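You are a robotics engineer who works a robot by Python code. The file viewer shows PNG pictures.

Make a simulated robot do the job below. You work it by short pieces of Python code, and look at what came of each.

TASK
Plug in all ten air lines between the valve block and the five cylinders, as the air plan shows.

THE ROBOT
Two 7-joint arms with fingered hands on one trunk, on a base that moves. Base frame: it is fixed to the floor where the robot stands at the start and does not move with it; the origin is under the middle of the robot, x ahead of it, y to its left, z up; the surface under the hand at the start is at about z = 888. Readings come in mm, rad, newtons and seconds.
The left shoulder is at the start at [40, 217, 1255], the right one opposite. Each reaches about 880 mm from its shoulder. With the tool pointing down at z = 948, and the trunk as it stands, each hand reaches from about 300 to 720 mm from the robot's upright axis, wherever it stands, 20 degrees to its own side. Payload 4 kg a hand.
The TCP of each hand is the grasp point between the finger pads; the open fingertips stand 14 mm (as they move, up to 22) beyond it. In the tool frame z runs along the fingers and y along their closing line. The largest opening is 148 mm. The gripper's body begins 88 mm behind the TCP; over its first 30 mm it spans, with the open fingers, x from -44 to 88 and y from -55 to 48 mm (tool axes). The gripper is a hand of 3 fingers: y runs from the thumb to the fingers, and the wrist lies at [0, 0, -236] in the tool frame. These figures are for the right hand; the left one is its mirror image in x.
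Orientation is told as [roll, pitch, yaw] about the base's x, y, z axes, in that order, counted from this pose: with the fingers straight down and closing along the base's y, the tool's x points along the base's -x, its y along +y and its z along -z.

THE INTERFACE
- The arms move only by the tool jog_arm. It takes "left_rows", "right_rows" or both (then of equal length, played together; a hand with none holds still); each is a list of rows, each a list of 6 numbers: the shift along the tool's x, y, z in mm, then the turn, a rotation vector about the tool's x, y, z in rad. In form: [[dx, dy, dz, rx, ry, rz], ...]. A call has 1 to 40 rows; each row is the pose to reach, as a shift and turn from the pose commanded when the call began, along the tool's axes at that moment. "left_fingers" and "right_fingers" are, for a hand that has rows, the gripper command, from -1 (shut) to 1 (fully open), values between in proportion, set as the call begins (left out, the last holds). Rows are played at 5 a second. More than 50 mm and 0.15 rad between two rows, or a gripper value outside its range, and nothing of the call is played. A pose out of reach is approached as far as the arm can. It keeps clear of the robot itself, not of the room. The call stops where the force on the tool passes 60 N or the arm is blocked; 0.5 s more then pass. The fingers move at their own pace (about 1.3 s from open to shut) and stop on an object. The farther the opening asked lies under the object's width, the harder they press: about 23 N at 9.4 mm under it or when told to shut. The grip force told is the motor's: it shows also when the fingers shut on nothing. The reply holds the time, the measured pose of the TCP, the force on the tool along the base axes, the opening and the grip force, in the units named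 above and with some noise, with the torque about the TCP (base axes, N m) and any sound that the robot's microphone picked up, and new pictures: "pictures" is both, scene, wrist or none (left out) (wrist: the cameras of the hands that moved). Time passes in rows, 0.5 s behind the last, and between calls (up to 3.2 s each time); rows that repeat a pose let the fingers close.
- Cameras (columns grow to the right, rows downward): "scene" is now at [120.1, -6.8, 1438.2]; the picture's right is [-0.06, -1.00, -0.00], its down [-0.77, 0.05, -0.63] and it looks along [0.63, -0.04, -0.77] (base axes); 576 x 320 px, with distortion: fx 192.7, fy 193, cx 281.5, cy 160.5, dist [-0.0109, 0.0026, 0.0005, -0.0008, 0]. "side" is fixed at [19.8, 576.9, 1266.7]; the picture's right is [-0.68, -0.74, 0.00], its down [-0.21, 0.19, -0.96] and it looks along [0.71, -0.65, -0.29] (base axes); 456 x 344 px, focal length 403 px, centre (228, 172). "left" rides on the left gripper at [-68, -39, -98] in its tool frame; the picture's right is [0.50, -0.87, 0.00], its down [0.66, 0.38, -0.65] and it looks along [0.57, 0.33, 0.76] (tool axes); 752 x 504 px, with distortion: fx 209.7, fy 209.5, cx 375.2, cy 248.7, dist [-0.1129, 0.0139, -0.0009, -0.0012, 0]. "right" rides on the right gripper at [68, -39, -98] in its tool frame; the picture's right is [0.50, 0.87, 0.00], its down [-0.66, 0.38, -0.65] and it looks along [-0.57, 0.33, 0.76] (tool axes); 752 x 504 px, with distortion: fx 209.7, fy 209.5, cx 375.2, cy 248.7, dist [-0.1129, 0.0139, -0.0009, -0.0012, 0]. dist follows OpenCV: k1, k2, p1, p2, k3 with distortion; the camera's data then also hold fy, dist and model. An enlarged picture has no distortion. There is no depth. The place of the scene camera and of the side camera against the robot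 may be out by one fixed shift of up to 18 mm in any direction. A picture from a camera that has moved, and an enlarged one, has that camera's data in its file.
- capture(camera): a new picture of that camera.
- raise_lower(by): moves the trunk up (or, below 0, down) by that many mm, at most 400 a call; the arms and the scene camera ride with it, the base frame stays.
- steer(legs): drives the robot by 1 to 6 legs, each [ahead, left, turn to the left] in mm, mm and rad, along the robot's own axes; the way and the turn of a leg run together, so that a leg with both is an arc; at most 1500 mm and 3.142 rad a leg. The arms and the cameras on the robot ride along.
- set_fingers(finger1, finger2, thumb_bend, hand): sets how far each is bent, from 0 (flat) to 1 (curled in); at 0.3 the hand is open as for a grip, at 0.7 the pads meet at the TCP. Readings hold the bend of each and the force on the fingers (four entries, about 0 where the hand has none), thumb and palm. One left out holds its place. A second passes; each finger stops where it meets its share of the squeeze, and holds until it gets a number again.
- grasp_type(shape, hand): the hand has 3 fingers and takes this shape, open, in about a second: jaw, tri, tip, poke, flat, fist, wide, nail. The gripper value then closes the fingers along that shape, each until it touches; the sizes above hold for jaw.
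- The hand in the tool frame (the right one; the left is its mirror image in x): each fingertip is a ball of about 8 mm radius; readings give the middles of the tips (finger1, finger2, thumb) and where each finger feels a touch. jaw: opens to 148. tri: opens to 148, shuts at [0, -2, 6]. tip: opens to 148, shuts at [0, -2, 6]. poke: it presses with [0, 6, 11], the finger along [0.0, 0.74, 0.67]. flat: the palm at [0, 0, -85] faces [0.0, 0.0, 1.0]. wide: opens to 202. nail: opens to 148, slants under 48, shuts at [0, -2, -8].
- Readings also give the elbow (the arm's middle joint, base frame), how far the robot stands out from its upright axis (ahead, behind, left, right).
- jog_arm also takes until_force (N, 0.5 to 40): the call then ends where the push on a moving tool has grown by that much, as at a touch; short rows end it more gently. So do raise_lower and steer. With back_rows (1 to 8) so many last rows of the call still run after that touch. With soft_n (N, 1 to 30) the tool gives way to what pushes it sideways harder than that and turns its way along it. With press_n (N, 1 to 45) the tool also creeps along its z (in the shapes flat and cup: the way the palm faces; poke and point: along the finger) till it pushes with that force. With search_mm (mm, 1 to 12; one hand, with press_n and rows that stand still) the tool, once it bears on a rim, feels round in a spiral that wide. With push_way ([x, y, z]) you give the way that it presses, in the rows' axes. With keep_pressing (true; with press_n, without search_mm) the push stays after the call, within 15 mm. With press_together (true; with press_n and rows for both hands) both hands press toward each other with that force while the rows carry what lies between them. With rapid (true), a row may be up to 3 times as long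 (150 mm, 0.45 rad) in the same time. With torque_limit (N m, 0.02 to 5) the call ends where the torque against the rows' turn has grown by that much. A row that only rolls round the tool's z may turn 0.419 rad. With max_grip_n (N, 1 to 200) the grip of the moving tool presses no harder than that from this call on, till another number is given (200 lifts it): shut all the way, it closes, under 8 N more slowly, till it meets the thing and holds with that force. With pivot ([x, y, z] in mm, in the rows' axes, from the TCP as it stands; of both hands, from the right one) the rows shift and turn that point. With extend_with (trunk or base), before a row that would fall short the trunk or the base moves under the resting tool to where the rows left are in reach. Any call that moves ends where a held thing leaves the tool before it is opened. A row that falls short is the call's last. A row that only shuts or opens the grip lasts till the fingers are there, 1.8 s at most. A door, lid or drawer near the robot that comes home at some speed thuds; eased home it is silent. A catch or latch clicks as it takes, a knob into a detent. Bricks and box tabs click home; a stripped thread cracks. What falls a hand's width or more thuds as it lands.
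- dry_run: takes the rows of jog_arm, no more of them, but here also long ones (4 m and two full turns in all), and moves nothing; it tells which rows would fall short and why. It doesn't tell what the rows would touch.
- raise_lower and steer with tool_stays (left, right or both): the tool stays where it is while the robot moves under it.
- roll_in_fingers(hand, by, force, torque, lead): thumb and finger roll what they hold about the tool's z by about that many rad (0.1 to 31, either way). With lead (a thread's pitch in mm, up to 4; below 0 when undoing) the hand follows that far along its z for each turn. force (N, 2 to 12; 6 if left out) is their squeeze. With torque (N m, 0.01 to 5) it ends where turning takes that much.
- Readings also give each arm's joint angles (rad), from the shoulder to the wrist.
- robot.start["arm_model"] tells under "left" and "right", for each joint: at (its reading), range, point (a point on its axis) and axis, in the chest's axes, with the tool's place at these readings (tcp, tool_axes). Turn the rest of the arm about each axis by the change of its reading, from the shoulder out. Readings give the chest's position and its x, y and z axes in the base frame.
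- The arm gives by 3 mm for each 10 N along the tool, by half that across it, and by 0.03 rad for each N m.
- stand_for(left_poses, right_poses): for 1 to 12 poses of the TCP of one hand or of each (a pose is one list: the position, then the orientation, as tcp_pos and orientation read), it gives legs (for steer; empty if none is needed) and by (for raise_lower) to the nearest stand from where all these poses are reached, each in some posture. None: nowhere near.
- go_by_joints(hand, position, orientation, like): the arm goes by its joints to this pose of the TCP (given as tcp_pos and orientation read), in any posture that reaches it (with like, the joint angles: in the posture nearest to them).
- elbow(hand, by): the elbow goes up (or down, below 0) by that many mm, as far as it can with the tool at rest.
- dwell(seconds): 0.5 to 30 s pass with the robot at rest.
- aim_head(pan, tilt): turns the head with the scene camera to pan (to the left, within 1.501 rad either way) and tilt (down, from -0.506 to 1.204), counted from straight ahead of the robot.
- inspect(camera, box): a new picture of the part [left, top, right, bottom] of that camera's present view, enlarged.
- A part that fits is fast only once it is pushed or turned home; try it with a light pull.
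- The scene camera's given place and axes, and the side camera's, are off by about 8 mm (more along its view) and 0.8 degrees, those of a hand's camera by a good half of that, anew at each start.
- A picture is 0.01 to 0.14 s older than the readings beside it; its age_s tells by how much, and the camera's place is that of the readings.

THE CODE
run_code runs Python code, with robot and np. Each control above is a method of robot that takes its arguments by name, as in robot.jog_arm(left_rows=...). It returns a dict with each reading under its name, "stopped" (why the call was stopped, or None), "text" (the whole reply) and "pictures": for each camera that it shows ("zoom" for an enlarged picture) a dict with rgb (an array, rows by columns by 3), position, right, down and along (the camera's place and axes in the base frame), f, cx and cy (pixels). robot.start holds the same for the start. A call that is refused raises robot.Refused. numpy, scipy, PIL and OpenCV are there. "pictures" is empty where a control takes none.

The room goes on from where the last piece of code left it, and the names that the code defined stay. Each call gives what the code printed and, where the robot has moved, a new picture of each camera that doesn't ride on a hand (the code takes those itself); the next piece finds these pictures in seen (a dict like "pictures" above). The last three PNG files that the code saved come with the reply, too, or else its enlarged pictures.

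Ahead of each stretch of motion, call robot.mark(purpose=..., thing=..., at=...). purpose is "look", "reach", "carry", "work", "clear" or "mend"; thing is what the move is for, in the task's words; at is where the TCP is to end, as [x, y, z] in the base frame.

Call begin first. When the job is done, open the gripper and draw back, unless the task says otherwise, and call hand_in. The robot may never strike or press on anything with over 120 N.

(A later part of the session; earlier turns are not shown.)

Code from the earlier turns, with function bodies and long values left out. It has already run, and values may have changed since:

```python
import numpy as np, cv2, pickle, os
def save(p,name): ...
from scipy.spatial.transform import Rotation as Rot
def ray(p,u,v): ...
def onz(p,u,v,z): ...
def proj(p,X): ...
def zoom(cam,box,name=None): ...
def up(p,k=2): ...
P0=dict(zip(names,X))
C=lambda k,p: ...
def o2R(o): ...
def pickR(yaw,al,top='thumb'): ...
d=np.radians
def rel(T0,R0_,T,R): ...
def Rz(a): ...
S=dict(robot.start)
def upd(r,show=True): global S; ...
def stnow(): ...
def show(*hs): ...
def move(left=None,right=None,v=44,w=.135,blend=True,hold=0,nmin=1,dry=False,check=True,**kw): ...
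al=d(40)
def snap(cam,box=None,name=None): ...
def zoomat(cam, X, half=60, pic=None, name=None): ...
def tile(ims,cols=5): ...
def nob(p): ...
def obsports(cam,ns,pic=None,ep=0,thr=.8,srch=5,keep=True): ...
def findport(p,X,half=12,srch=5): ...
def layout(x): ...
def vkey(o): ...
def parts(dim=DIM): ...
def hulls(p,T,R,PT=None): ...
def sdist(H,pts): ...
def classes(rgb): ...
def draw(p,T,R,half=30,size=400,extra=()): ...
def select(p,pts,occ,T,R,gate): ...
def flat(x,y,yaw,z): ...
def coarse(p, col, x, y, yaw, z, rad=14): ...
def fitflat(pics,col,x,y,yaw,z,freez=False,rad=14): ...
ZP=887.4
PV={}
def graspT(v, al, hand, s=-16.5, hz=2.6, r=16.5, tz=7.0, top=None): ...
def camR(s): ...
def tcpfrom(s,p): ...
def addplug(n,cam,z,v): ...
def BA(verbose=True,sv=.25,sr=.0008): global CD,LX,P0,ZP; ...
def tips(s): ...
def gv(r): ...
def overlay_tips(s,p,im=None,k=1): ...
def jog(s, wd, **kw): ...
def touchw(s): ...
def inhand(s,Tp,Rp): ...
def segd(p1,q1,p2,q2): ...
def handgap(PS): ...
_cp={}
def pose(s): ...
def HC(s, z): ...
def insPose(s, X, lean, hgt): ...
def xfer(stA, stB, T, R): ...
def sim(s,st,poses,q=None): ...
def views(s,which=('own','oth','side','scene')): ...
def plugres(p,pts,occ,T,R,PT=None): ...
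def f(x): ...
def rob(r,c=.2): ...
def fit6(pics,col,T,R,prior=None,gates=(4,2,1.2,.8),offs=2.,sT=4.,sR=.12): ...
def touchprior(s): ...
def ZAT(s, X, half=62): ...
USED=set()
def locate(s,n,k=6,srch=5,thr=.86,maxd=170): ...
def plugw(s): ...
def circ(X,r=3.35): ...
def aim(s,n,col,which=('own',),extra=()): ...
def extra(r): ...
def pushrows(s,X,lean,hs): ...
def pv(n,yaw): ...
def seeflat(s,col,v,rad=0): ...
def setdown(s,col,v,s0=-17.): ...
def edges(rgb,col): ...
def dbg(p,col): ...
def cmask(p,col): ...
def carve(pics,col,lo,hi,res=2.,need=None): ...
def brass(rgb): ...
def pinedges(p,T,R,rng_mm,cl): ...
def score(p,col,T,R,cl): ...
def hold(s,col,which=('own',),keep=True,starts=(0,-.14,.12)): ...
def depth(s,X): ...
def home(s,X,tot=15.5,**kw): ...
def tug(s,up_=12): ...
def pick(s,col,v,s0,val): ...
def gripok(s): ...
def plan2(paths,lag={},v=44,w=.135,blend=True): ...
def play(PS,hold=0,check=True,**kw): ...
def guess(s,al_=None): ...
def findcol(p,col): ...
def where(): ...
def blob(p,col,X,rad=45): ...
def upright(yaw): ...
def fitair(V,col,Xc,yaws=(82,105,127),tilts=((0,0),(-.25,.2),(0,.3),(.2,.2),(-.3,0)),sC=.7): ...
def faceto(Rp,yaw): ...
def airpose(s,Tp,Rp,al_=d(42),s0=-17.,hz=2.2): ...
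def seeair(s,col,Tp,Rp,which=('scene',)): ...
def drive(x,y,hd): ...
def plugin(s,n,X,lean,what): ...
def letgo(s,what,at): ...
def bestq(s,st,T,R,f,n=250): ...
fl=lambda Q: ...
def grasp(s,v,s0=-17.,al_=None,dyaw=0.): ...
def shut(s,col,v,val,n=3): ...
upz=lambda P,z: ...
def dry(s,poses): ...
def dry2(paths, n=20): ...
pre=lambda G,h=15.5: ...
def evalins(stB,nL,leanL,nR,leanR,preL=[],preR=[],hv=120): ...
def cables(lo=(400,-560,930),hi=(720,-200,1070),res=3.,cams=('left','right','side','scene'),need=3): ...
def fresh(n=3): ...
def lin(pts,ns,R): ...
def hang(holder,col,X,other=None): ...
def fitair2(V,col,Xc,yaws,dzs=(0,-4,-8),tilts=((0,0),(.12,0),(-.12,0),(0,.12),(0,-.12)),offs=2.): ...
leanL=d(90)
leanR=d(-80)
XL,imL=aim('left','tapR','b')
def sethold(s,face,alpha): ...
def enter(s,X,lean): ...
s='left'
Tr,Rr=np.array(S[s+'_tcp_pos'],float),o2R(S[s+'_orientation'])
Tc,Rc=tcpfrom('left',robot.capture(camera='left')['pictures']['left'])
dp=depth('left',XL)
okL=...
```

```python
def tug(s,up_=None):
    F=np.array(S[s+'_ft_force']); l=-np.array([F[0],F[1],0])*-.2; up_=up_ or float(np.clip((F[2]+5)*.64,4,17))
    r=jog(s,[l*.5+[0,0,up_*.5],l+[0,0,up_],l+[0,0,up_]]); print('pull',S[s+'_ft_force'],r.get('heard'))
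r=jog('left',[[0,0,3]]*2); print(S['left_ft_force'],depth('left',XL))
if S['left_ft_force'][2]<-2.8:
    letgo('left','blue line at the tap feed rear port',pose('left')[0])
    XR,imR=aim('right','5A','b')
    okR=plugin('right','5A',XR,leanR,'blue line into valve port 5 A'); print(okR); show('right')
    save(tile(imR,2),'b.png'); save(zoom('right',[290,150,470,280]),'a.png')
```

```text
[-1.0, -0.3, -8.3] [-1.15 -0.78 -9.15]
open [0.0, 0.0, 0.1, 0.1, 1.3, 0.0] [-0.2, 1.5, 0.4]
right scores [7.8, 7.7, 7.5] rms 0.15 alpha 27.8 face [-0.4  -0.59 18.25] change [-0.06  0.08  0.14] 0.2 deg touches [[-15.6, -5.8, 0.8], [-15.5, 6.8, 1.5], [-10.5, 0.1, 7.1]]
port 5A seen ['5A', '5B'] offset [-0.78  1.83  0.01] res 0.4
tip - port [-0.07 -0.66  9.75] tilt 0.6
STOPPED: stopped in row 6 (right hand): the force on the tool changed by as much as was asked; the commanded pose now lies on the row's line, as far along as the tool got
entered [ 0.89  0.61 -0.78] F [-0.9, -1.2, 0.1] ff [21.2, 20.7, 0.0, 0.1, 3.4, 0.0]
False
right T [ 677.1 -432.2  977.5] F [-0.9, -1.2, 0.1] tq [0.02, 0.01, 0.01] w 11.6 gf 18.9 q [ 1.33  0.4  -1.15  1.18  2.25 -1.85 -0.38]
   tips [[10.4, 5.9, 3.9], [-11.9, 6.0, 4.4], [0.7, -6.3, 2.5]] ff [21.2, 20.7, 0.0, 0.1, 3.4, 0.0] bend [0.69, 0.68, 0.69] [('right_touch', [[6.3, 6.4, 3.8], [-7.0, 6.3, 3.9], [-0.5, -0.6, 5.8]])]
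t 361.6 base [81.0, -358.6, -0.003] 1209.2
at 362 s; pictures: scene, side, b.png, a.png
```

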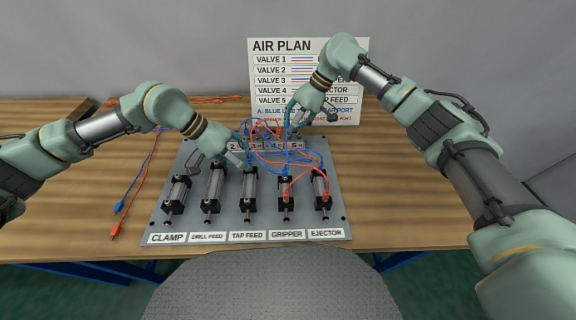

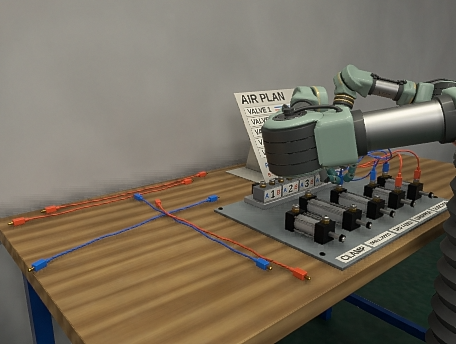

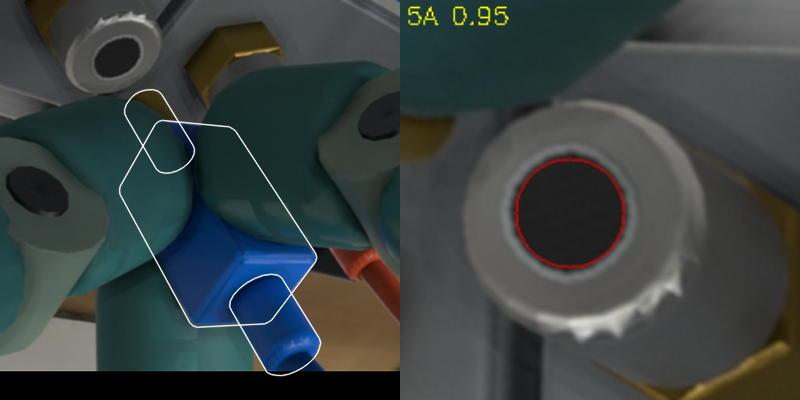

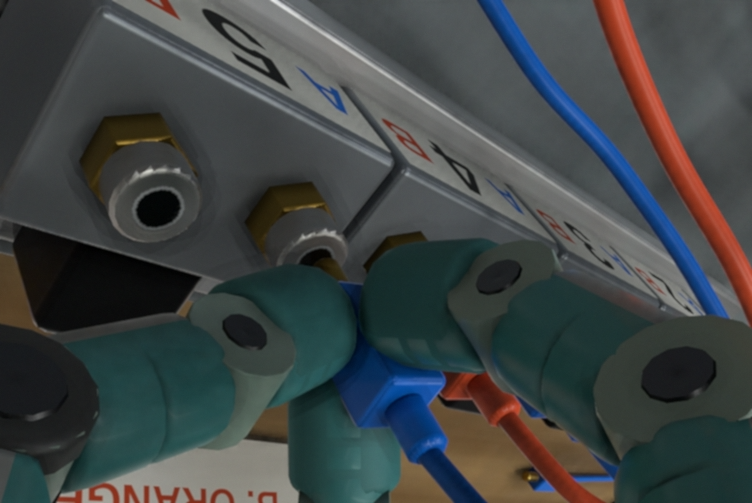

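```python
p=ZAT('right',XR,30); Tp,Rp=plugw('right'); im=draw(p,Tp+Rp[:,0]*16,Rp,half=9,size=600,extra=[circ(XR)])
c0=proj(p,XR)[0]; im2=p['rgb'].copy()
for H in hulls(p,Tp,Rp)[2:]: cv2.polylines(im2,[np.round(H*16).astype(np.int32)],True,(255,255,255),1,cv2.LINE_AA,4)
cv2.polylines(im2,[np.round(proj(p,circ(XR))*16).astype(np.int32)],True,(0,255,0),1,cv2.LINE_AA,4)
for dv,cc in (([2,0,0],(255,0,0)),([0,2,0],(0,255,255))): cv2.line(im2,tuple(np.round(c0).astype(int)),tuple(np.round(proj(p,XR+dv)[0]).astype(int)),cc,2)
save(im2,'a.png'); save(p,'b.png')
```

```text
at 362 s; pictures: a.png, b.png
```

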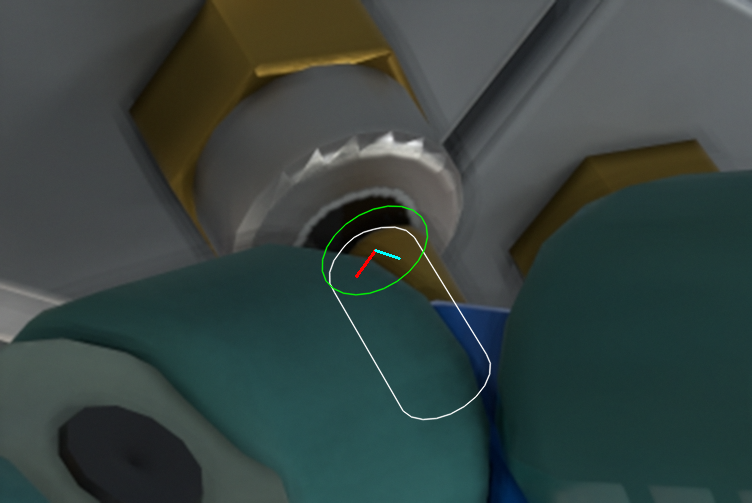

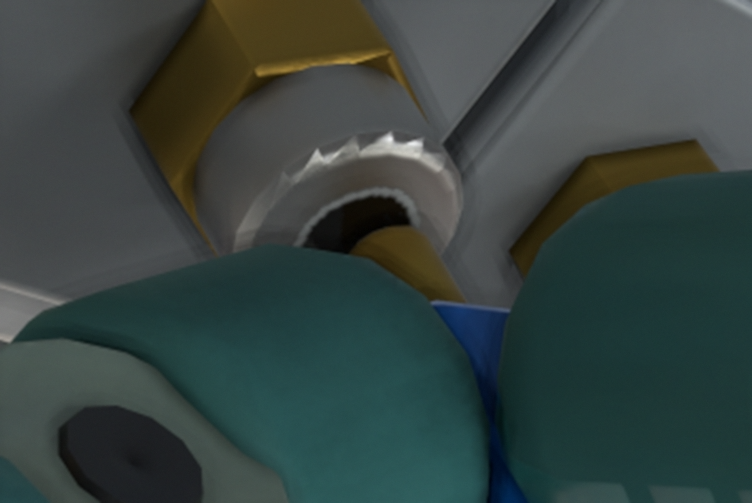

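```python
robot.mark(purpose='mend',thing='blue line into valve port 5 A',at=[float(x) for x in insPose('right',XR,leanR,0)[0]])
XR=XR+[-.3,-1.1,-.5]
r=jog('right',[[-.6,-.9,.2],[-1.2,-1.7,-.3],[-1.2,-1.7,-2],[-1.2,-1.7,-4],[-1.2,-1.7,-6]],until_force=6.5); dp=depth('right',XR); print(dp,S['right_ft_force'])
if not r['stopped'] and dp[2]<-2.2:
    robot.mark(purpose='work',thing='blue line into valve port 5 A',at=[float(x) for x in insPose('right',XR,leanR,0)[0]])
    okR=home('right',XR,tot=15); print(okR)
    if okR: USED.add('5A'); tug('right')
show('right'); save(zoom('right',[290,150,470,280]),'a.png')
```

```text
[-0.07 -0.76 -4.71] [1.2, -0.1, 3.4]
heard snap
home [ -0.17  -0.47 -12.08] F [-0.1, -2.9, 16.9] ff [25.9, 26.1, 0.0, 0.1, 6.6, 0.0]
True
pull [0.6, -0.5, -4.6] None
right T [ 675.8 -433.1  966.6] F [0.6, -0.5, -4.6] tq [-0.02, -0.06, -0.03] w 13.2 gf 23.1 q [ 1.31  0.41 -1.15  1.19  2.23 -1.84 -0.39]
   tips [[11.4, 4.9, 4.2], [-11.2, 5.7, 3.8], [0.4, -6.0, 2.8]] ff [22.4, 23.1, 0.0, 0.0, 5.1, 0.1] bend [0.69, 0.68, 0.68] [('right_touch', [[6.4, 6.7, 3.6], [-7.8, 5.5, 3.6], [0.3, -1.0, 5.8]])]
t 365.7 base [81.0, -358.5, -0.003] 1209.4
at 366 s; pictures: scene, side, a.png
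```

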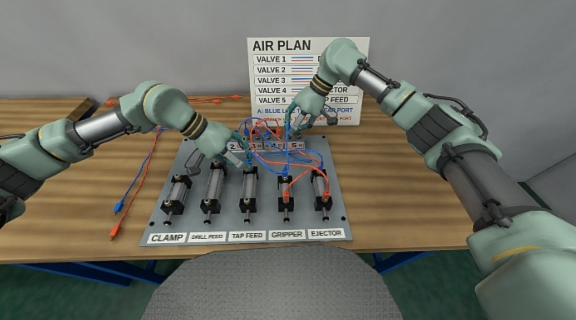

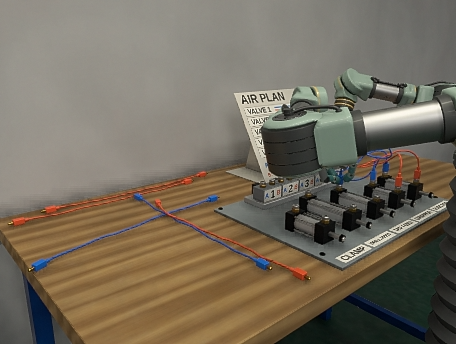

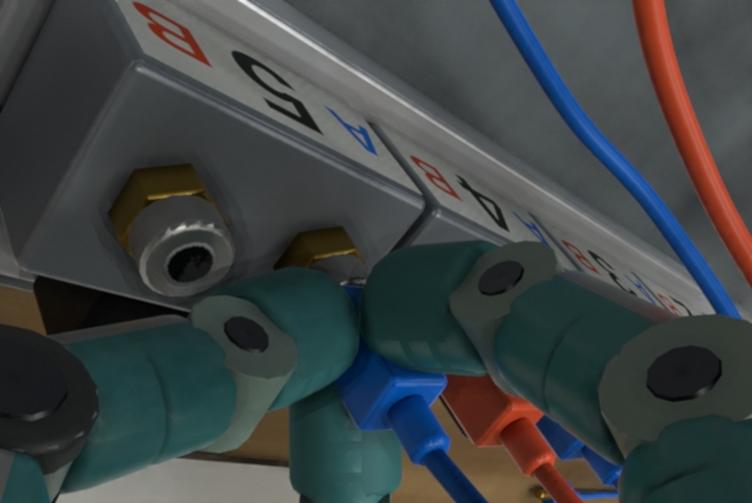

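```python
letgo('right','blue line at valve port 5 A',[712,-580,1168])
stA=stnow(); TR,RR=pose('right'); TL,RL=pose('left')
l1=(TL-RL[:,2]*45,RL); l2=(TL-RL[:,2]*100+[-5,0,30],RL); r1=(TR-RR[:,2]*45,RR); r2=(TR-RR[:,2]*100+[0,0,15],RR)
parkL=(np.array([535,-215,1110.]),RL); parkR=(np.array([712,-600,1160.]),pickR(-.55,al))
PS=plan2({'left':[l1,l2,parkL],'right':[r1,r2,parkR]},v=40); print(handgap(PS),sim('right',stA,[(TR,RR),r1,r2,parkR]))
robot.mark(purpose='clear',thing='blue line at valve port 5 A and the tap feed rear port',at=[712,-600,1160])
r=play(PS); show(); save(up(snap('scene')),'a.png'); save(zoomat('side',[560,-380,1020],80),'b.png')
```

```text
open [0.0, 0.0, 0.0, 0.0, 1.3, 0.0] [0.3, -1.1, -0.9]
[197. 223. 252. 282. 309. 328. 337. 347. 355. 360. 364. 365. 365. 362. 359. 356. 355.] (array([ 1.72,  0.58, -1.47,  1.78,  1.69, -2.3 , -0.73]), np.float64(0.4), np.float64(0.0))
left T [ 534.5 -215.2 1108. ] F [-0.2, -0.5, -0.2] tq [-0.02, 0.02, 0.0] w 8.4 gf 0.0 q [ 1.53  0.92 -1.19  1.92 -1.64  1.63  2.13]
   tips [[-17.6, 10.4, 6.1], [17.1, 9.3, 4.4], [0.5, -6.0, 2.9]] ff [0.1, 0.1, 0.0, 0.1, 0.1, 0.0] bend [0.64, 0.64, 0.69] []
right T [ 710.4 -598.3 1160.3] F [-1.1, -0.2, 0.3] tq [0.02, 0.02, 0.01] w 7.9 gf 0.1 q [ 1.67  0.58 -1.35  1.81  1.77 -2.47 -0.64]
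   tips [[15.8, 9.0, 5.7], [-16.6, 9.9, 5.8], [-0.2, -6.0, 3.2]] ff [0.1, 0.1, 0.0, 0.0, 0.1, 0.0] bend [0.64, 0.64, 0.68] []
t 371.2 base [81.0, -358.6, -0.003] 1203.5
at 371 s; pictures: scene, side, a.png, b.png
```

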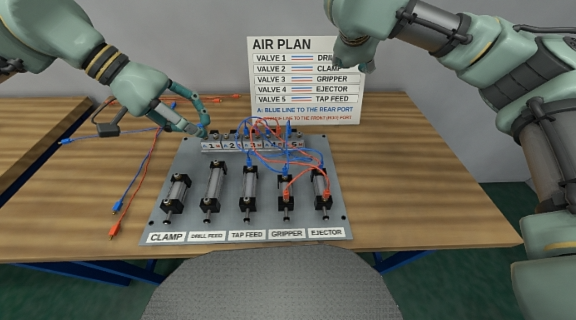

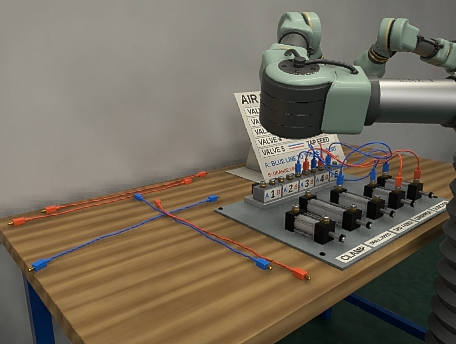

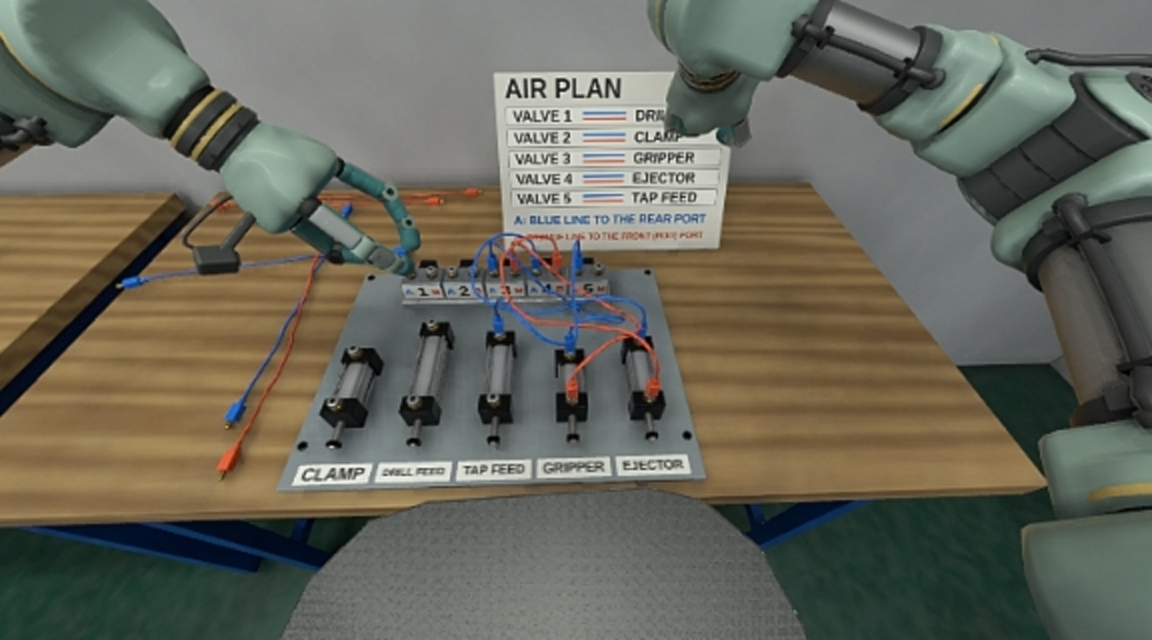

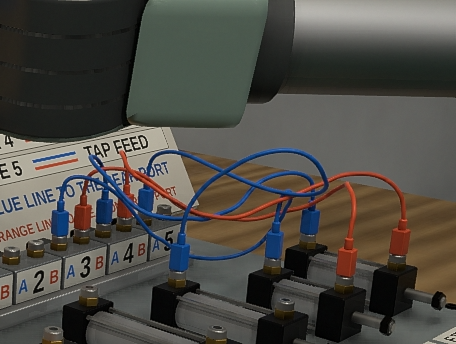

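```python
vf=PV['L6f'].copy(); vn=PV['L6n'].copy(); GR=grasp('right',vf); GL=grasp('left',vn)
robot.mark(purpose='reach',thing='orange air line for valve 5 B, far plug',at=[float(x) for x in GR[0]])
r=drive(100,-85,d(30)); print(stnow())
PS=plan2({'right':[pre(GR,70),pre(GR)]}); print(handgap(PS),sim('right',stnow(),[pose('right'),pre(GR,70),GR]),sim('left',stnow(),[pose('left'),pre(GL,100),GL]))
r=play(PS,hold=1,right_fingers=gv(19.5)); show('right')
vf,im=seeflat('right','o',vf,rad=8); save(im,'a.png'); save(snap('right'),'b.png')
```

```text
(100.8, -84.8, 0.534, 1204.8)
[346. 331. 318. 312. 315. 323. 325. 327.] (array([ 1.28,  0.26, -1.51,  0.87,  1.01, -1.72, -0.92]), np.float64(0.47), np.float64(0.0)) (array([ 1.42, -0.26, -1.92,  1.  , -1.93,  2.43,  2.91]), np.float64(0.05), np.float64(0.0))
right T [880.8  36.3 911.6] F [0.5, -0.5, 0.2] tq [-0.02, 0.0, 0.0] w 23.0 gf 0.0 q [ 1.28  0.28 -1.44  0.93  1.   -1.8  -0.92]
   tips [[17.1, 8.9, 5.9], [-16.3, 10.1, 5.8], [-0.1, -19.2, 6.2]] ff [0.0, 0.0, 0.1, 0.0, 0.1, 0.0] bend [0.64, 0.64, 0.64] []
t 377.0 base [100.8, -84.8, 0.534] 1205.8
plug [895.77  28.65] yaw -24.8 rms 0.08 363 shift [ 1.06 -0.37] -2.5
at 377 s; pictures: scene, side, a.png, b.png
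```

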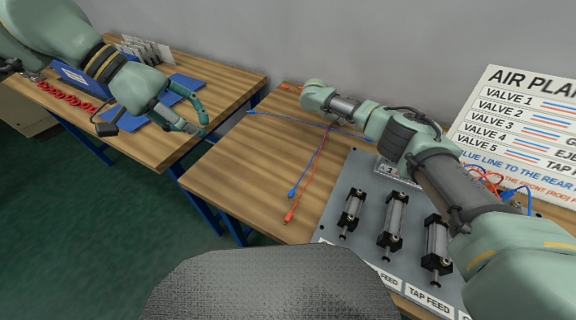

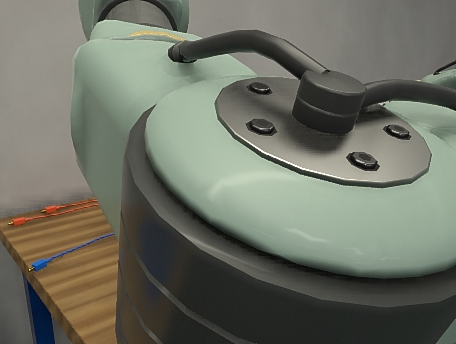

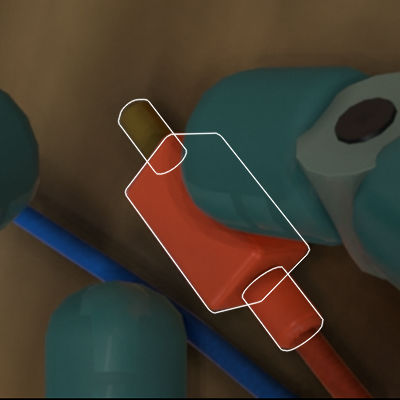

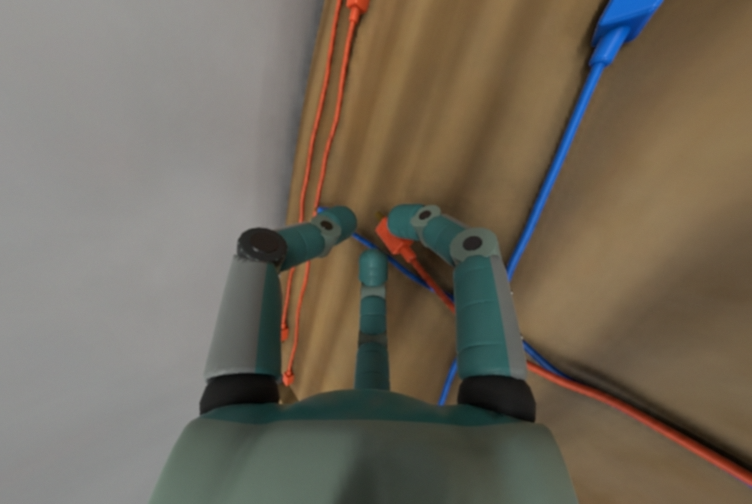

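```python
p=HC('right',zoom('right',[320,190,470,310])); m=classes(p['rgb'])['b']>0
m=cv2.erode(m.astype(np.uint8),np.ones((9,9),np.uint8))>0
yy,xx=np.nonzero(m); Xs=np.array([onz(p,u,v,881.5) for u,v in zip(xx[::40],yy[::40])]); Ls=(Xs-[vf[0],vf[1],0])@Rz(vf[2])
for s_ in range(-60,30,8):
    k=Ls[abs(Ls[:,0]-s_)<4]
    if len(k): print(s_,k[:,1].mean().round(1),k[:,1].min().round(1),k[:,1].max().round(1))
save(p,'a.png')
```

```text
-52 6.6 5.6 7.6
-44 9.3 6.6 11.3
-36 12.8 11.0 14.6
-28 15.3 13.6 16.8
-20 16.7 15.9 17.5
-4 24.8 23.9 25.7
4 27.8 26.2 29.2
12 31.0 29.3 32.1
20 32.6 32.6 32.6
at 377 s; pictures: a.png
```

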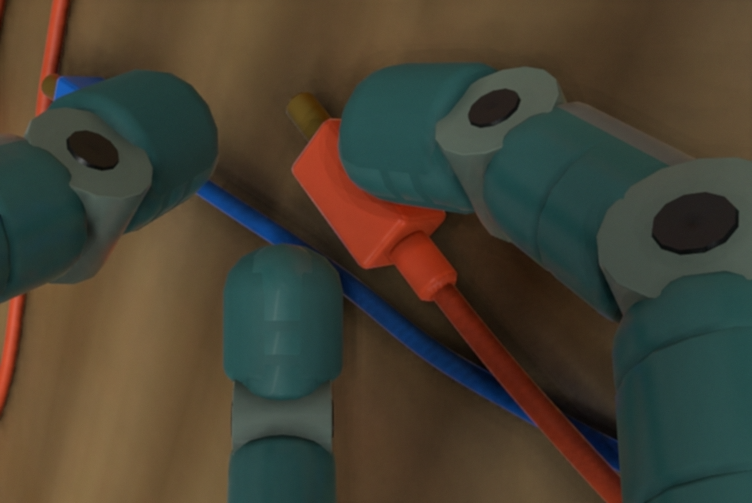

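```python
T,R=pose('right'); tp=np.array(S['right_fingertips'])
e1=np.array([np.cos(d(30)),np.sin(d(30)),0]); n1=np.array([np.sin(d(30)),-np.cos(d(30)),0])
for name,uv in (('distal joint',(493,106)),('middle joint',(695,223))):
    o,dd=ray(p,*uv); o=R.T@(o-T); dd=R.T@dd
    for hw in (7.5,9.5):
        X=o+dd*(hw-o@n1)/(dd@n1)-hw*n1; Xw=T+R@X-[0,0,T[2]-896.8]; print(name,hw,X.round(1),'r %.1f'%(X@e1),'in plug frame',(Rz(-vf[2])@(Xw-[vf[0],vf[1],880])).round(1))
print('tip',(Rz(-vf[2])@(T+R@tp[0]-[0,0,T[2]-896.8]-[vf[0],vf[1],880])).round(1))
save(np.zeros((8,8,3),np.uint8),'a.png')
```

```text
distal joint 7.5 [31.  17.9 -4.9] r 35.8 in plug frame [-30.3 -31.    6.3]
distal joint 9.5 [31.2 18.  -7.9] r 36.0 in plug frame [-32.7 -31.2   8.2]
middle joint 7.5 [ 42.8  24.7 -36.7] r 49.4 in plug frame [-58.6 -44.   21.5]
middle joint 9.5 [ 42.6  24.6 -38.6] r 49.2 in plug frame [-60.  -43.8  22.9]
tip [-16.9 -16.5   6.2]
at 377 s; pictures: a.png
```

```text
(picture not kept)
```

```python
G=grasp('right',vf); sh=Rz(vf[2])@[0,-30,0]; vs=vf.copy(); vs[:2]+=sh[:2]; vs[2]-=d(4); G2=grasp('right',vs)
robot.mark(purpose='reach',thing='orange air line, far plug, slid clear of the blue line',at=[float(x) for x in G2[0]])
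r=move(right=[(G[0]+[0,0,6],G[1]),(G2[0]+[0,0,5.5],G2[1])],v=8,blend=False,check=False,right_fingers=gv(17.8)); show('right')
vf2,im=seeflat('right','o',vs,rad=8); save(im,'a.png'); save(zoom('right',[320,190,470,310]),'b.png')
```

```text
right T [866.2   9.9 904.4] F [0.0, 0.0, 0.0] tq [0.02, 0.0, 0.01] w 19.3 gf 0.1 q [ 1.25  0.3  -1.4   0.99  1.05 -1.95 -0.76]
   tips [[16.5, 8.9, 6.7], [-14.9, 8.4, 6.4], [-0.2, -17.4, 6.1]] ff [0.0, 0.1, 0.0, 0.0, 0.0, 0.0] bend [0.65, 0.65, 0.65] []
t 378.8 base [100.8, -84.8, 0.534] 1205.8
plug [883.29   0.64] yaw -34.9 rms 0.09 416 shift [ 0.12 -0.78] -6.0
at 379 s; pictures: scene, side, a.png, b.png
```

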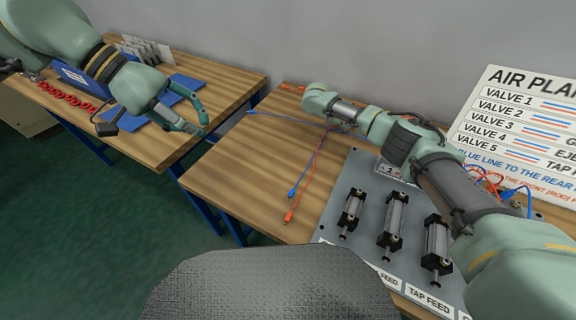

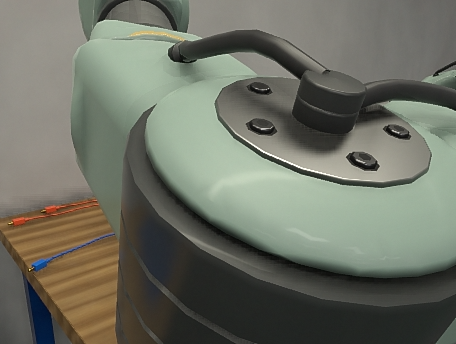

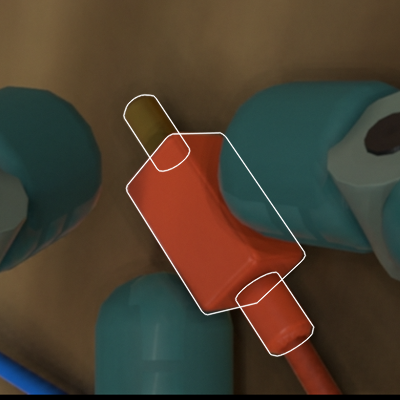

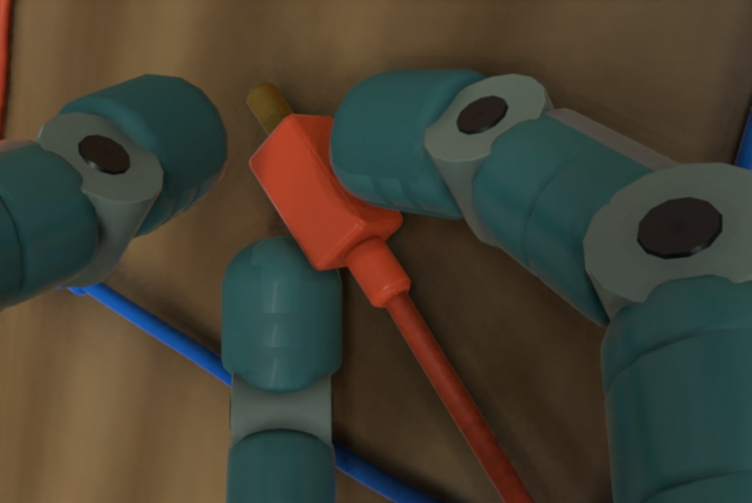

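```python
robot.mark(purpose='reach',thing='orange air line, far plug',at=[float(x) for x in grasp('right',vf2)[0]])
ok,vf,ims=pick('right','o',vf2,-17.,-.95); print(ok,gripok('right')); save(tile(ims,2),'a.png'); show('right')
```

```text
plug [883.17   0.06] yaw -38.0 rms 0.13 449 shift [-0.13 -0.57] -3.1
F [-1.4, 0.1, 2.9] ff [1.7, 1.3, 0.0, 0.0, 0.0, 0.0] tips mid in plug frame [-18.29   0.09   1.83] z 897.5538770190319
shut ff [16.9, 16.7, 0.1, 0.1, 10.7, 0.0] bend [0.69, 0.69, 0.68] w 12.0 F [0.1, 0.2, -0.6]
right scores [14.3, 13.8, 14.4] rms 0.13 alpha 32.8 face [ 0.79 -3.82 20.19] change [0.14 0.03 0.93] 5.2 deg touches [[-17.8, -6.5, 2.2], [-17.3, 7.0, 2.9], [-14.2, 1.2, 6.7]]
True True
right T [870.2  10.  896.9] F [0.1, 0.2, -0.6] tq [-0.01, -0.03, 0.06] w 12.0 gf 20.5 q [ 1.26  0.21 -1.4   0.79  1.04 -1.92 -0.75]
   tips [[11.9, 3.7, 4.1], [-10.7, 3.8, 4.1], [-0.9, -5.4, 2.4]] ff [16.9, 16.7, 0.1, 0.1, 10.7, 0.0] bend [0.69, 0.69, 0.68] [('right_touch', [[7.4, 3.9, 4.1], [-6.1, 3.2, 4.1], [-0.4, -1.7, 4.6]])]
t 381.5 base [100.8, -84.8, 0.534] 1206.3
at 382 s; pictures: scene, side, a.png
```

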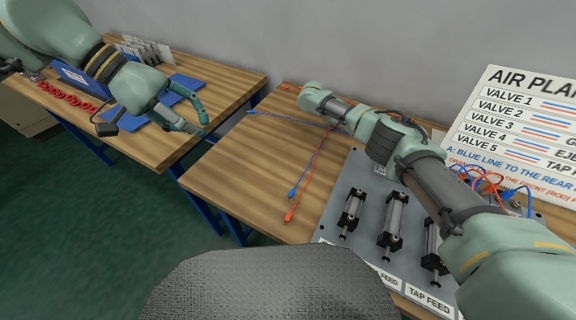

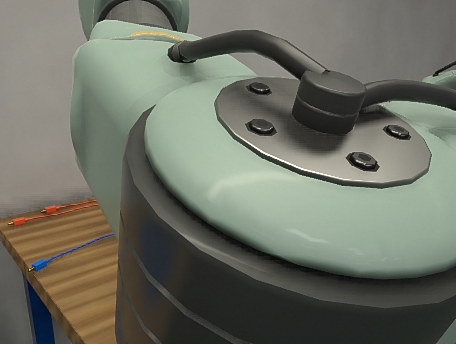

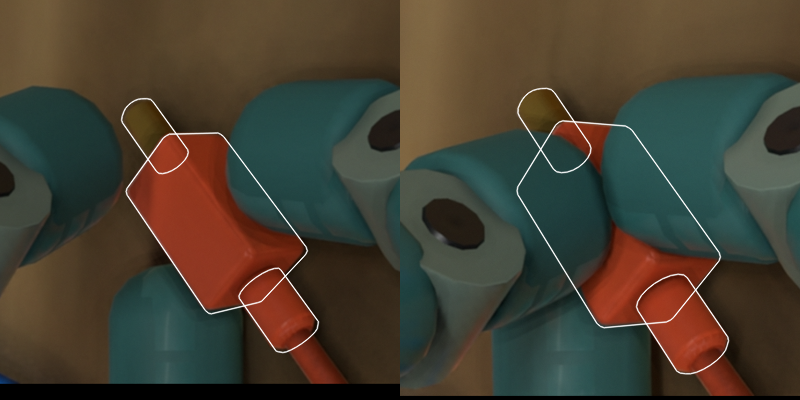

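```python
TR,RR=pose('right')
midR=insPose('right',[790,5,965],d(-75),0); liftR=(TR+[-6,0,28],RR)
robot.mark(purpose='reach',thing='orange air line, near plug',at=[float(x) for x in GL[0]])
PS=plan2({'right':[liftR,midR],'left':[pre(GL,100),pre(GL,22)]},lag={'left':1}); print(handgap(PS))
if handgap(PS).min()>160:
    r=play(PS,hold=1,left_fingers=gv(19.5)); show()
    vn,im=seeflat('left','o',PV['L6n'],rad=14); save(im,'a.png'); save(snap('left'),'b.png')
```

```text
[329. 333. 345. 359. 377. 389. 393. 389. 377. 361. 345. 324. 295. 263. 233. 221. 215.]
left T [417.7  42.4 917.2] F [0.6, 0.1, 0.0] tq [-0.02, 0.04, 0.0] w 23.5 gf 0.1 q [ 1.5  -0.24 -1.95  1.08 -1.79  2.36  2.98]
   tips [[-17.6, 10.4, 6.1], [17.2, 10.2, 5.8], [0.0, -19.3, 6.4]] ff [0.0, 0.1, 0.0, 0.0, 0.1, 0.0] bend [0.64, 0.64, 0.64] []
right T [791.8  -3.2 983.6] F [-0.5, -0.5, 0.5] tq [0.0, -0.01, -0.03] w 11.0 gf 18.4 q [ 1.2   0.64 -0.74  1.03  2.15 -1.98 -0.38]
   tips [[11.5, 4.2, 5.9], [-10.2, 4.1, 4.1], [-0.3, -5.7, 3.2]] ff [18.7, 18.9, 0.0, 0.0, 5.6, 0.0] bend [0.68, 0.69, 0.68] [('right_touch', [[6.5, 4.0, 4.9], [-5.9, 4.0, 3.8], [0.1, -0.6, 5.9]])]
t 386.3 base [100.8, -84.8, 0.534] 1203.0
plug [397.51  44.22] yaw 177.2 rms 0.13 330 shift [-3.63  0.92] -0.5
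at 386 s; pictures: scene, side, a.png, b.png
```

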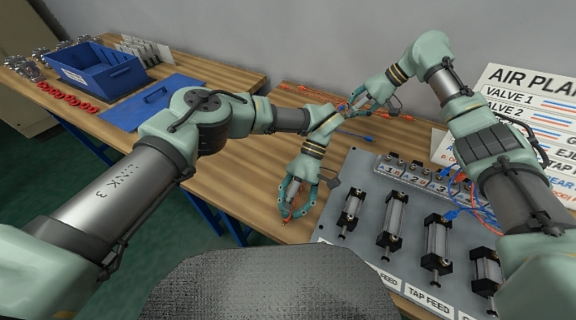

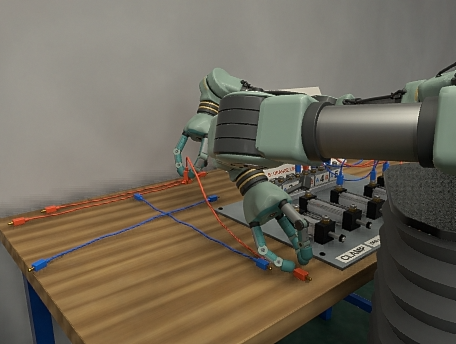

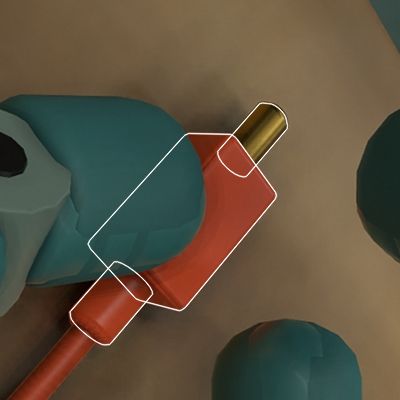

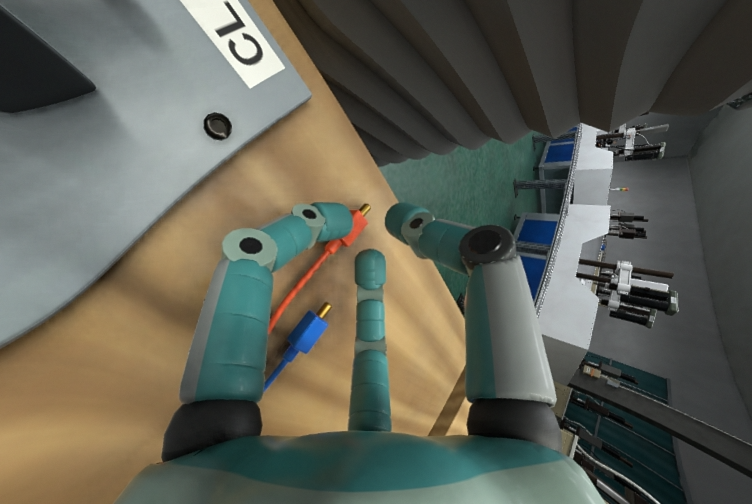

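```python
vn2=vn.copy(); vn2[0]-=1.5
G=grasp('left',vn2); t=robot.dry_run(left_rows=[[float(x) for x in rel(*pose('left'),*G)]])['text']; print(t[:30])
if 'every row' in t:
    robot.mark(purpose='reach',thing='orange air line, near plug',at=[float(x) for x in G[0]])
    ok,vn,ims=pick('left','o',vn2,-17.,-.95); print(ok,gripok('left')); save(tile(ims,2),'a.png'); show('left')
```

```text
every row is in reach
left fin
plug [398.02  43.83] yaw 177.1 rms 0.06 483 shift [ 2.02 -0.39] -0.1
F [0.4, -0.4, 3.5] ff [1.7, 1.7, 0.1, 0.0, 0.0, 0.0] tips mid in plug frame [-14.29   0.69   2.98] z 898.0183115700554
False False
left T [411.   42.5 897.9] F [0.4, -0.4, 3.5] tq [-0.01, 0.0, -0.01] w 19.1 gf 0.0 q [ 1.46 -0.22 -1.94  1.11 -1.8   2.32  3.03]
   tips [[-15.2, 6.7, 5.7], [15.0, 8.4, 5.0], [0.7, -18.3, 5.5]] ff [1.7, 1.7, 0.1, 0.0, 0.0, 0.0] bend [0.65, 0.66, 0.65] [('left_touch', [[-18.0, 13.3, 11.2], [17.5, 15.0, 11.0], None])]
t 387.7 base [100.9, -84.8, 0.534] 1203.1
at 388 s; pictures: scene, side, a.png
```

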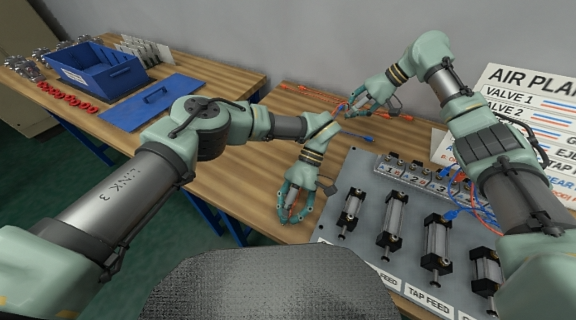

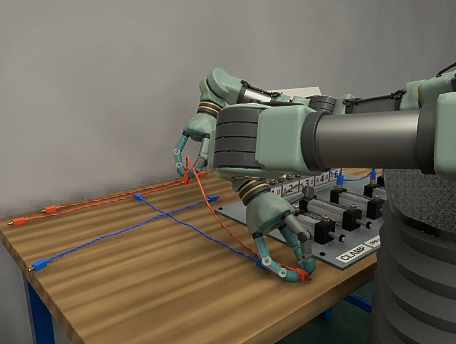

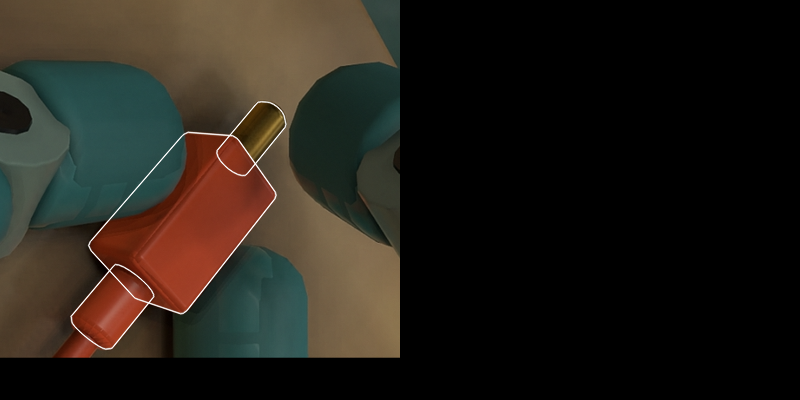

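```python
robot.mark(purpose='reach',thing='orange air line, near plug',at=[414,43,897])
r=jog('left',[[3.2,.5,0]]); ims=shut('left','o',vn,-.95); print(gripok('left')); save(tile(ims,1),'a.png')
stA=stnow(); TL,RL=pose('left'); TR,RR=pose('right')
liftL=(TL+[14,0,42],Rz(d(-7))@RL)
for stB in [(80,-350,0,1205),(80,-380,0,1205),(80,-380,d(5),1205),(80,-330,d(-5),1205)]:
    print(stB[:2],round(np.degrees(stB[2])),evalins(stB,'tapF',92,'5B',-80,[liftL]))
```

```text
shut ff [16.0, 15.6, 0.0, 0.0, 8.4, 0.0] bend [0.68, 0.69, 0.68] w 10.9 F [0.7, 0.4, 0.3]
left scores [20.6, 20.7, 20.8] rms 0.11 alpha 37.4 face [-0.5  -3.83 18.1 ] change [ 0.05  0.67 -1.85] 0.6 deg touches [[-14.7, 6.5, 2.6], [-14.7, -6.4, 2.8], [-10.7, -1.6, 6.2]]
True
(80, -350) 0 ['l [ 392.  155. 1078.] m 0.00/0.23 w 0/0 q [ 0.8  0.7 -0.8  2.3 -2.2  1.7  2.4]', 'r [ 675.  117. 1088.] m 0.39/0.48 w 0/0 q [ 1.2  0.4 -0.8  1.1  2.2 -2.1 -0.4]']
(80, -380) 0 ['l [ 377.  181. 1078.] m 0.00/0.23 w 0/0 q [ 0.8  0.8 -0.8  2.3 -2.2  1.6  2.4]', 'r [ 660.  143. 1088.] m 0.43/0.52 w 0/0 q [ 1.2  0.3 -0.8  1.1  2.2 -2.1 -0.4]']
(80, -380) 5 ['l [ 399.  156. 1078.] m 0.04/0.30 w 0/0 q [ 0.9  0.7 -0.9  2.2 -2.2  1.7  2.3]', 'r [ 677.   94. 1088.] m 0.41/0.47 w 0/0 q [ 1.1  0.5 -0.8  1.2  2.2 -2.1 -0.3]']
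(80, -330) -5 ['l [ 382.  164. 1078.] m 0.00/0.16 w 8/0 q [ 0.8  0.7 -0.7  2.3 -2.3  1.8  2.4]', 'r [ 667.  150. 1088.] m 0.39/0.46 w 0/0 q [ 1.2  0.3 -0.8  0.9  2.2 -2.1 -0.5]']
at 390 s; pictures: scene, side, a.png
```

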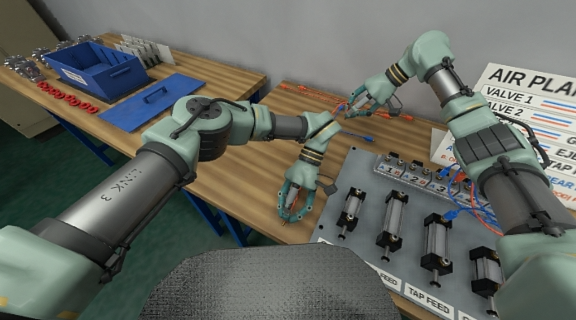

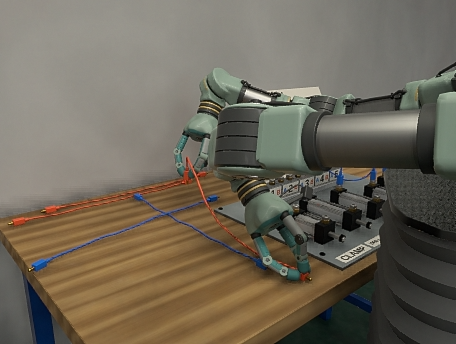

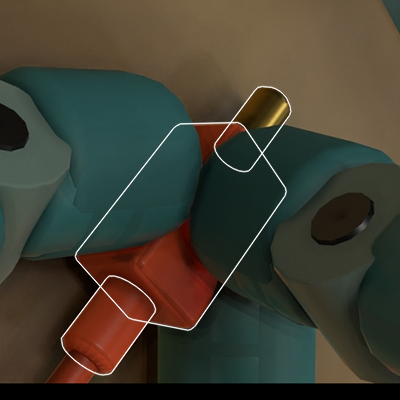

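```python
stB=(80,-375,d(5),1205); leanL=d(88); leanR=d(-80)
HL=insPose('left',P0['tapF'],leanL,135); HR=insPose('right',P0['5B'],leanR,140)
PS=plan2({'left':[liftL,xfer(stA,stB,*HL)],'right':[xfer(stA,stB,*HR)]},lag={'right':3}); print(handgap(PS),[int(np.linalg.norm(a[0]-b[0])) for a,b in zip(PS['left'],PS['right'])])
robot.mark(purpose='carry',thing='orange air line to valve 5 B and the tap feed front port',at=[float(x) for x in HR[0]])
r=play(PS); show(); save(up(snap('scene')),'a.png')
```

```text
[210. 218. 248. 266. 270. 266. 256. 248. 252. 265. 274. 279. 280. 282. 284. 285.] [383, 372, 373, 364, 346, 323, 303, 287, 279, 278, 278, 279, 280, 282, 284, 285]
left T [ 400.8  151.3 1091.7] F [0.2, 0.4, 0.8] tq [0.03, 0.02, -0.01] w 11.5 gf 18.6 q [ 1.46  0.76 -1.13  2.18 -1.72  1.53  2.44]
   tips [[-11.9, 4.0, 4.8], [11.0, 3.9, 5.5], [-0.1, -5.4, 1.6]] ff [19.4, 19.4, 0.0, 0.0, 4.8, 0.0] bend [0.68, 0.69, 0.68] [('left_touch', [[-7.2, 3.8, 5.4], [6.6, 3.7, 4.7], [-0.4, -1.7, 6.6]])]
right T [ 677.9   88.3 1105.7] F [0.3, 0.5, 0.3] tq [0.02, -0.05, 0.0] w 10.6 gf 17.3 q [ 1.45  0.52 -0.91  1.21  2.51 -2.2  -0.14]
   tips [[12.5, 5.7, 5.2], [-10.2, 4.1, 4.1], [0.5, -7.1, 3.8]] ff [19.0, 19.6, 0.0, 0.1, 2.9, 0.0] bend [0.68, 0.69, 0.68] [('right_touch', [[6.4, 4.5, 4.1], [-5.8, 4.5, 3.8], [-0.4, -2.0, 6.0]])]
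t 395.2 base [100.8, -84.8, 0.534] 1203.1
at 395 s; pictures: scene, side, a.png
```

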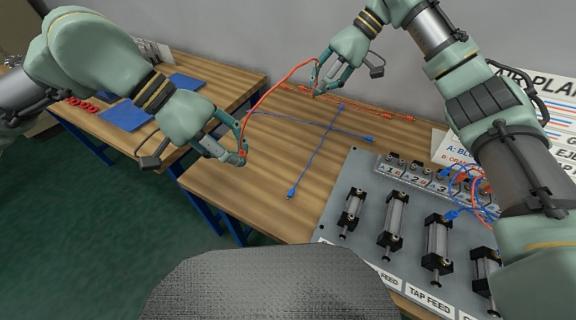

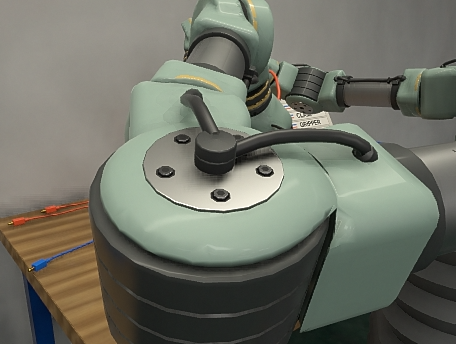

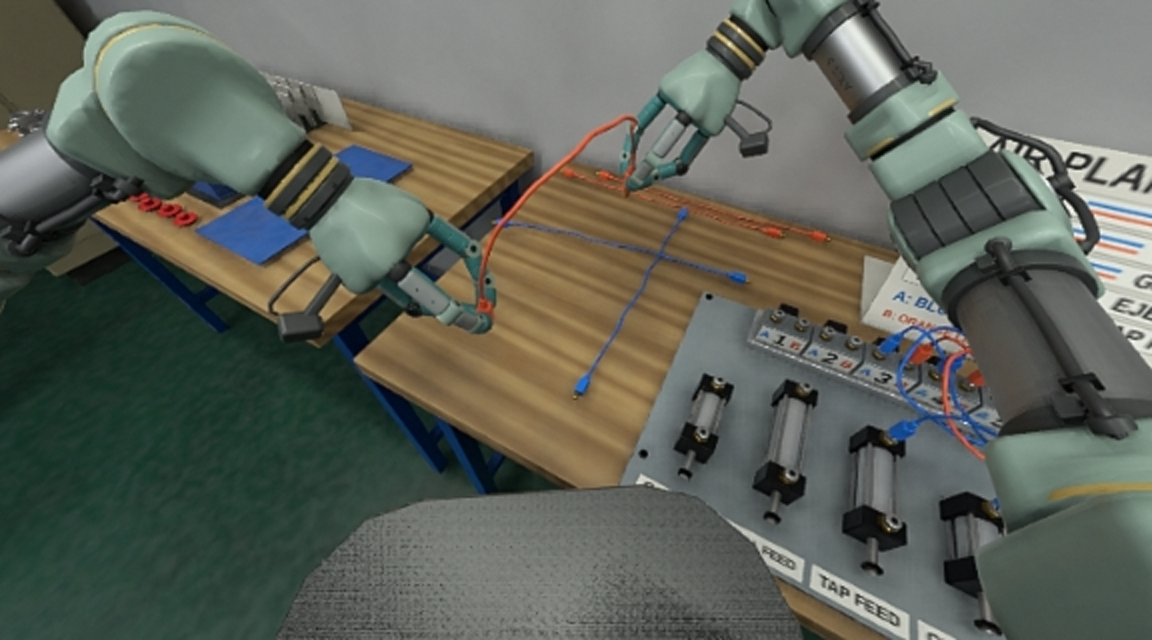

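```python
ps=C('scene',snap('scene')); 
gs={'L8l':((570,173),'o',90),'L9l':((606,176),'o',90),'L8r':((820,236),'o',-90),'L9r':((775,232),'o',-90),'L7r':((738,278),'b',-90),'L7l':((503,223),'b',90),'L5f':((682,214),'b',0),'L5n':((582,386),'b',178)}
ims=[]
for n,(uv,col,yw) in gs.items():
    X=onz(ps,uv[0]/2,uv[1]/2,886); line=n+' scene '+str(X[:2].round())
    for cam in ('scene','right','left'):
        p=C('scene',zoomat('scene',X,48)) if cam=='scene' else ZAT(cam,X,50)
        if p is None: continue
        try:
            w,e,k=fitflat([p],col,X[0]+12*np.cos(d(yw)),X[1]+12*np.sin(d(yw)),d(yw),ZP,rad=22)
            line+=' | %s %s %.0f rms %.2f n %d'%(cam,w[:2].round(1),np.degrees(w[2]),e,k); im=draw(p,*flat(*w),half=45,size=260); cv2.putText(im,n+cam,(3,14),0,.5,(255,255,0),1); ims.append(im)
        except Exception as ex: line+=' | %s fail'%cam
    print(line)
save(tile(ims,6),'a.png'); save(snap('right'),'b.png')
```

```text
L8l scene [998. 338.] | scene [998.4 355. ] 88 rms 0.18 n 90 | right [1013.9  316.8] 53 rms 0.68 n 53 | left [1036.4  388.3] 90 rms 0.00 n 1
L9l scene [1025.  256.] | scene [1026.2  272.4] 88 rms 0.23 n 94 | right [1023.1  269.3] 88 rms 0.11 n 263 | left [1063.   305.6] 90 rms 0.00 n 1
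L8r scene [1011. -219.] | scene [1009.2 -227.3] -92 rms 0.14 n 125 | left [1002.3 -250.7] -90 rms 0.00 n 1
L9r scene [ 983. -135.] | scene [ 979.  -144.6] -92 rms 0.16 n 120 | left [1021.2 -109. ] -90 rms 0.00 n 1
L7r scene [811. -92.] | scene [ 812.6 -104.7] -90 rms 0.11 n 132 | left [849.5 -66.3] -90 rms 0.00 n 1
L7l scene [758. 376.] | scene [757.1 377.9] 117 rms 0.63 n 49 | right [796.  426.2] 90 rms 0.00 n 1 | left [755.9 388.4] 111 rms 0.09 n 293
L5f scene [957.  52.] | scene [970.4  50.7] -1 rms 0.36 n 79 | right [967.3  48.2] -2 rms 0.22 n 401 | left [971.   49.5] -2 rms 0.09 n 107
L5n scene [482.  67.] | scene [470.3  68.4] 178 rms 0.58 n 132 | left [470.6  67.5] 178 rms 0.06 n 343
at 395 s; pictures: a.png, b.png
```

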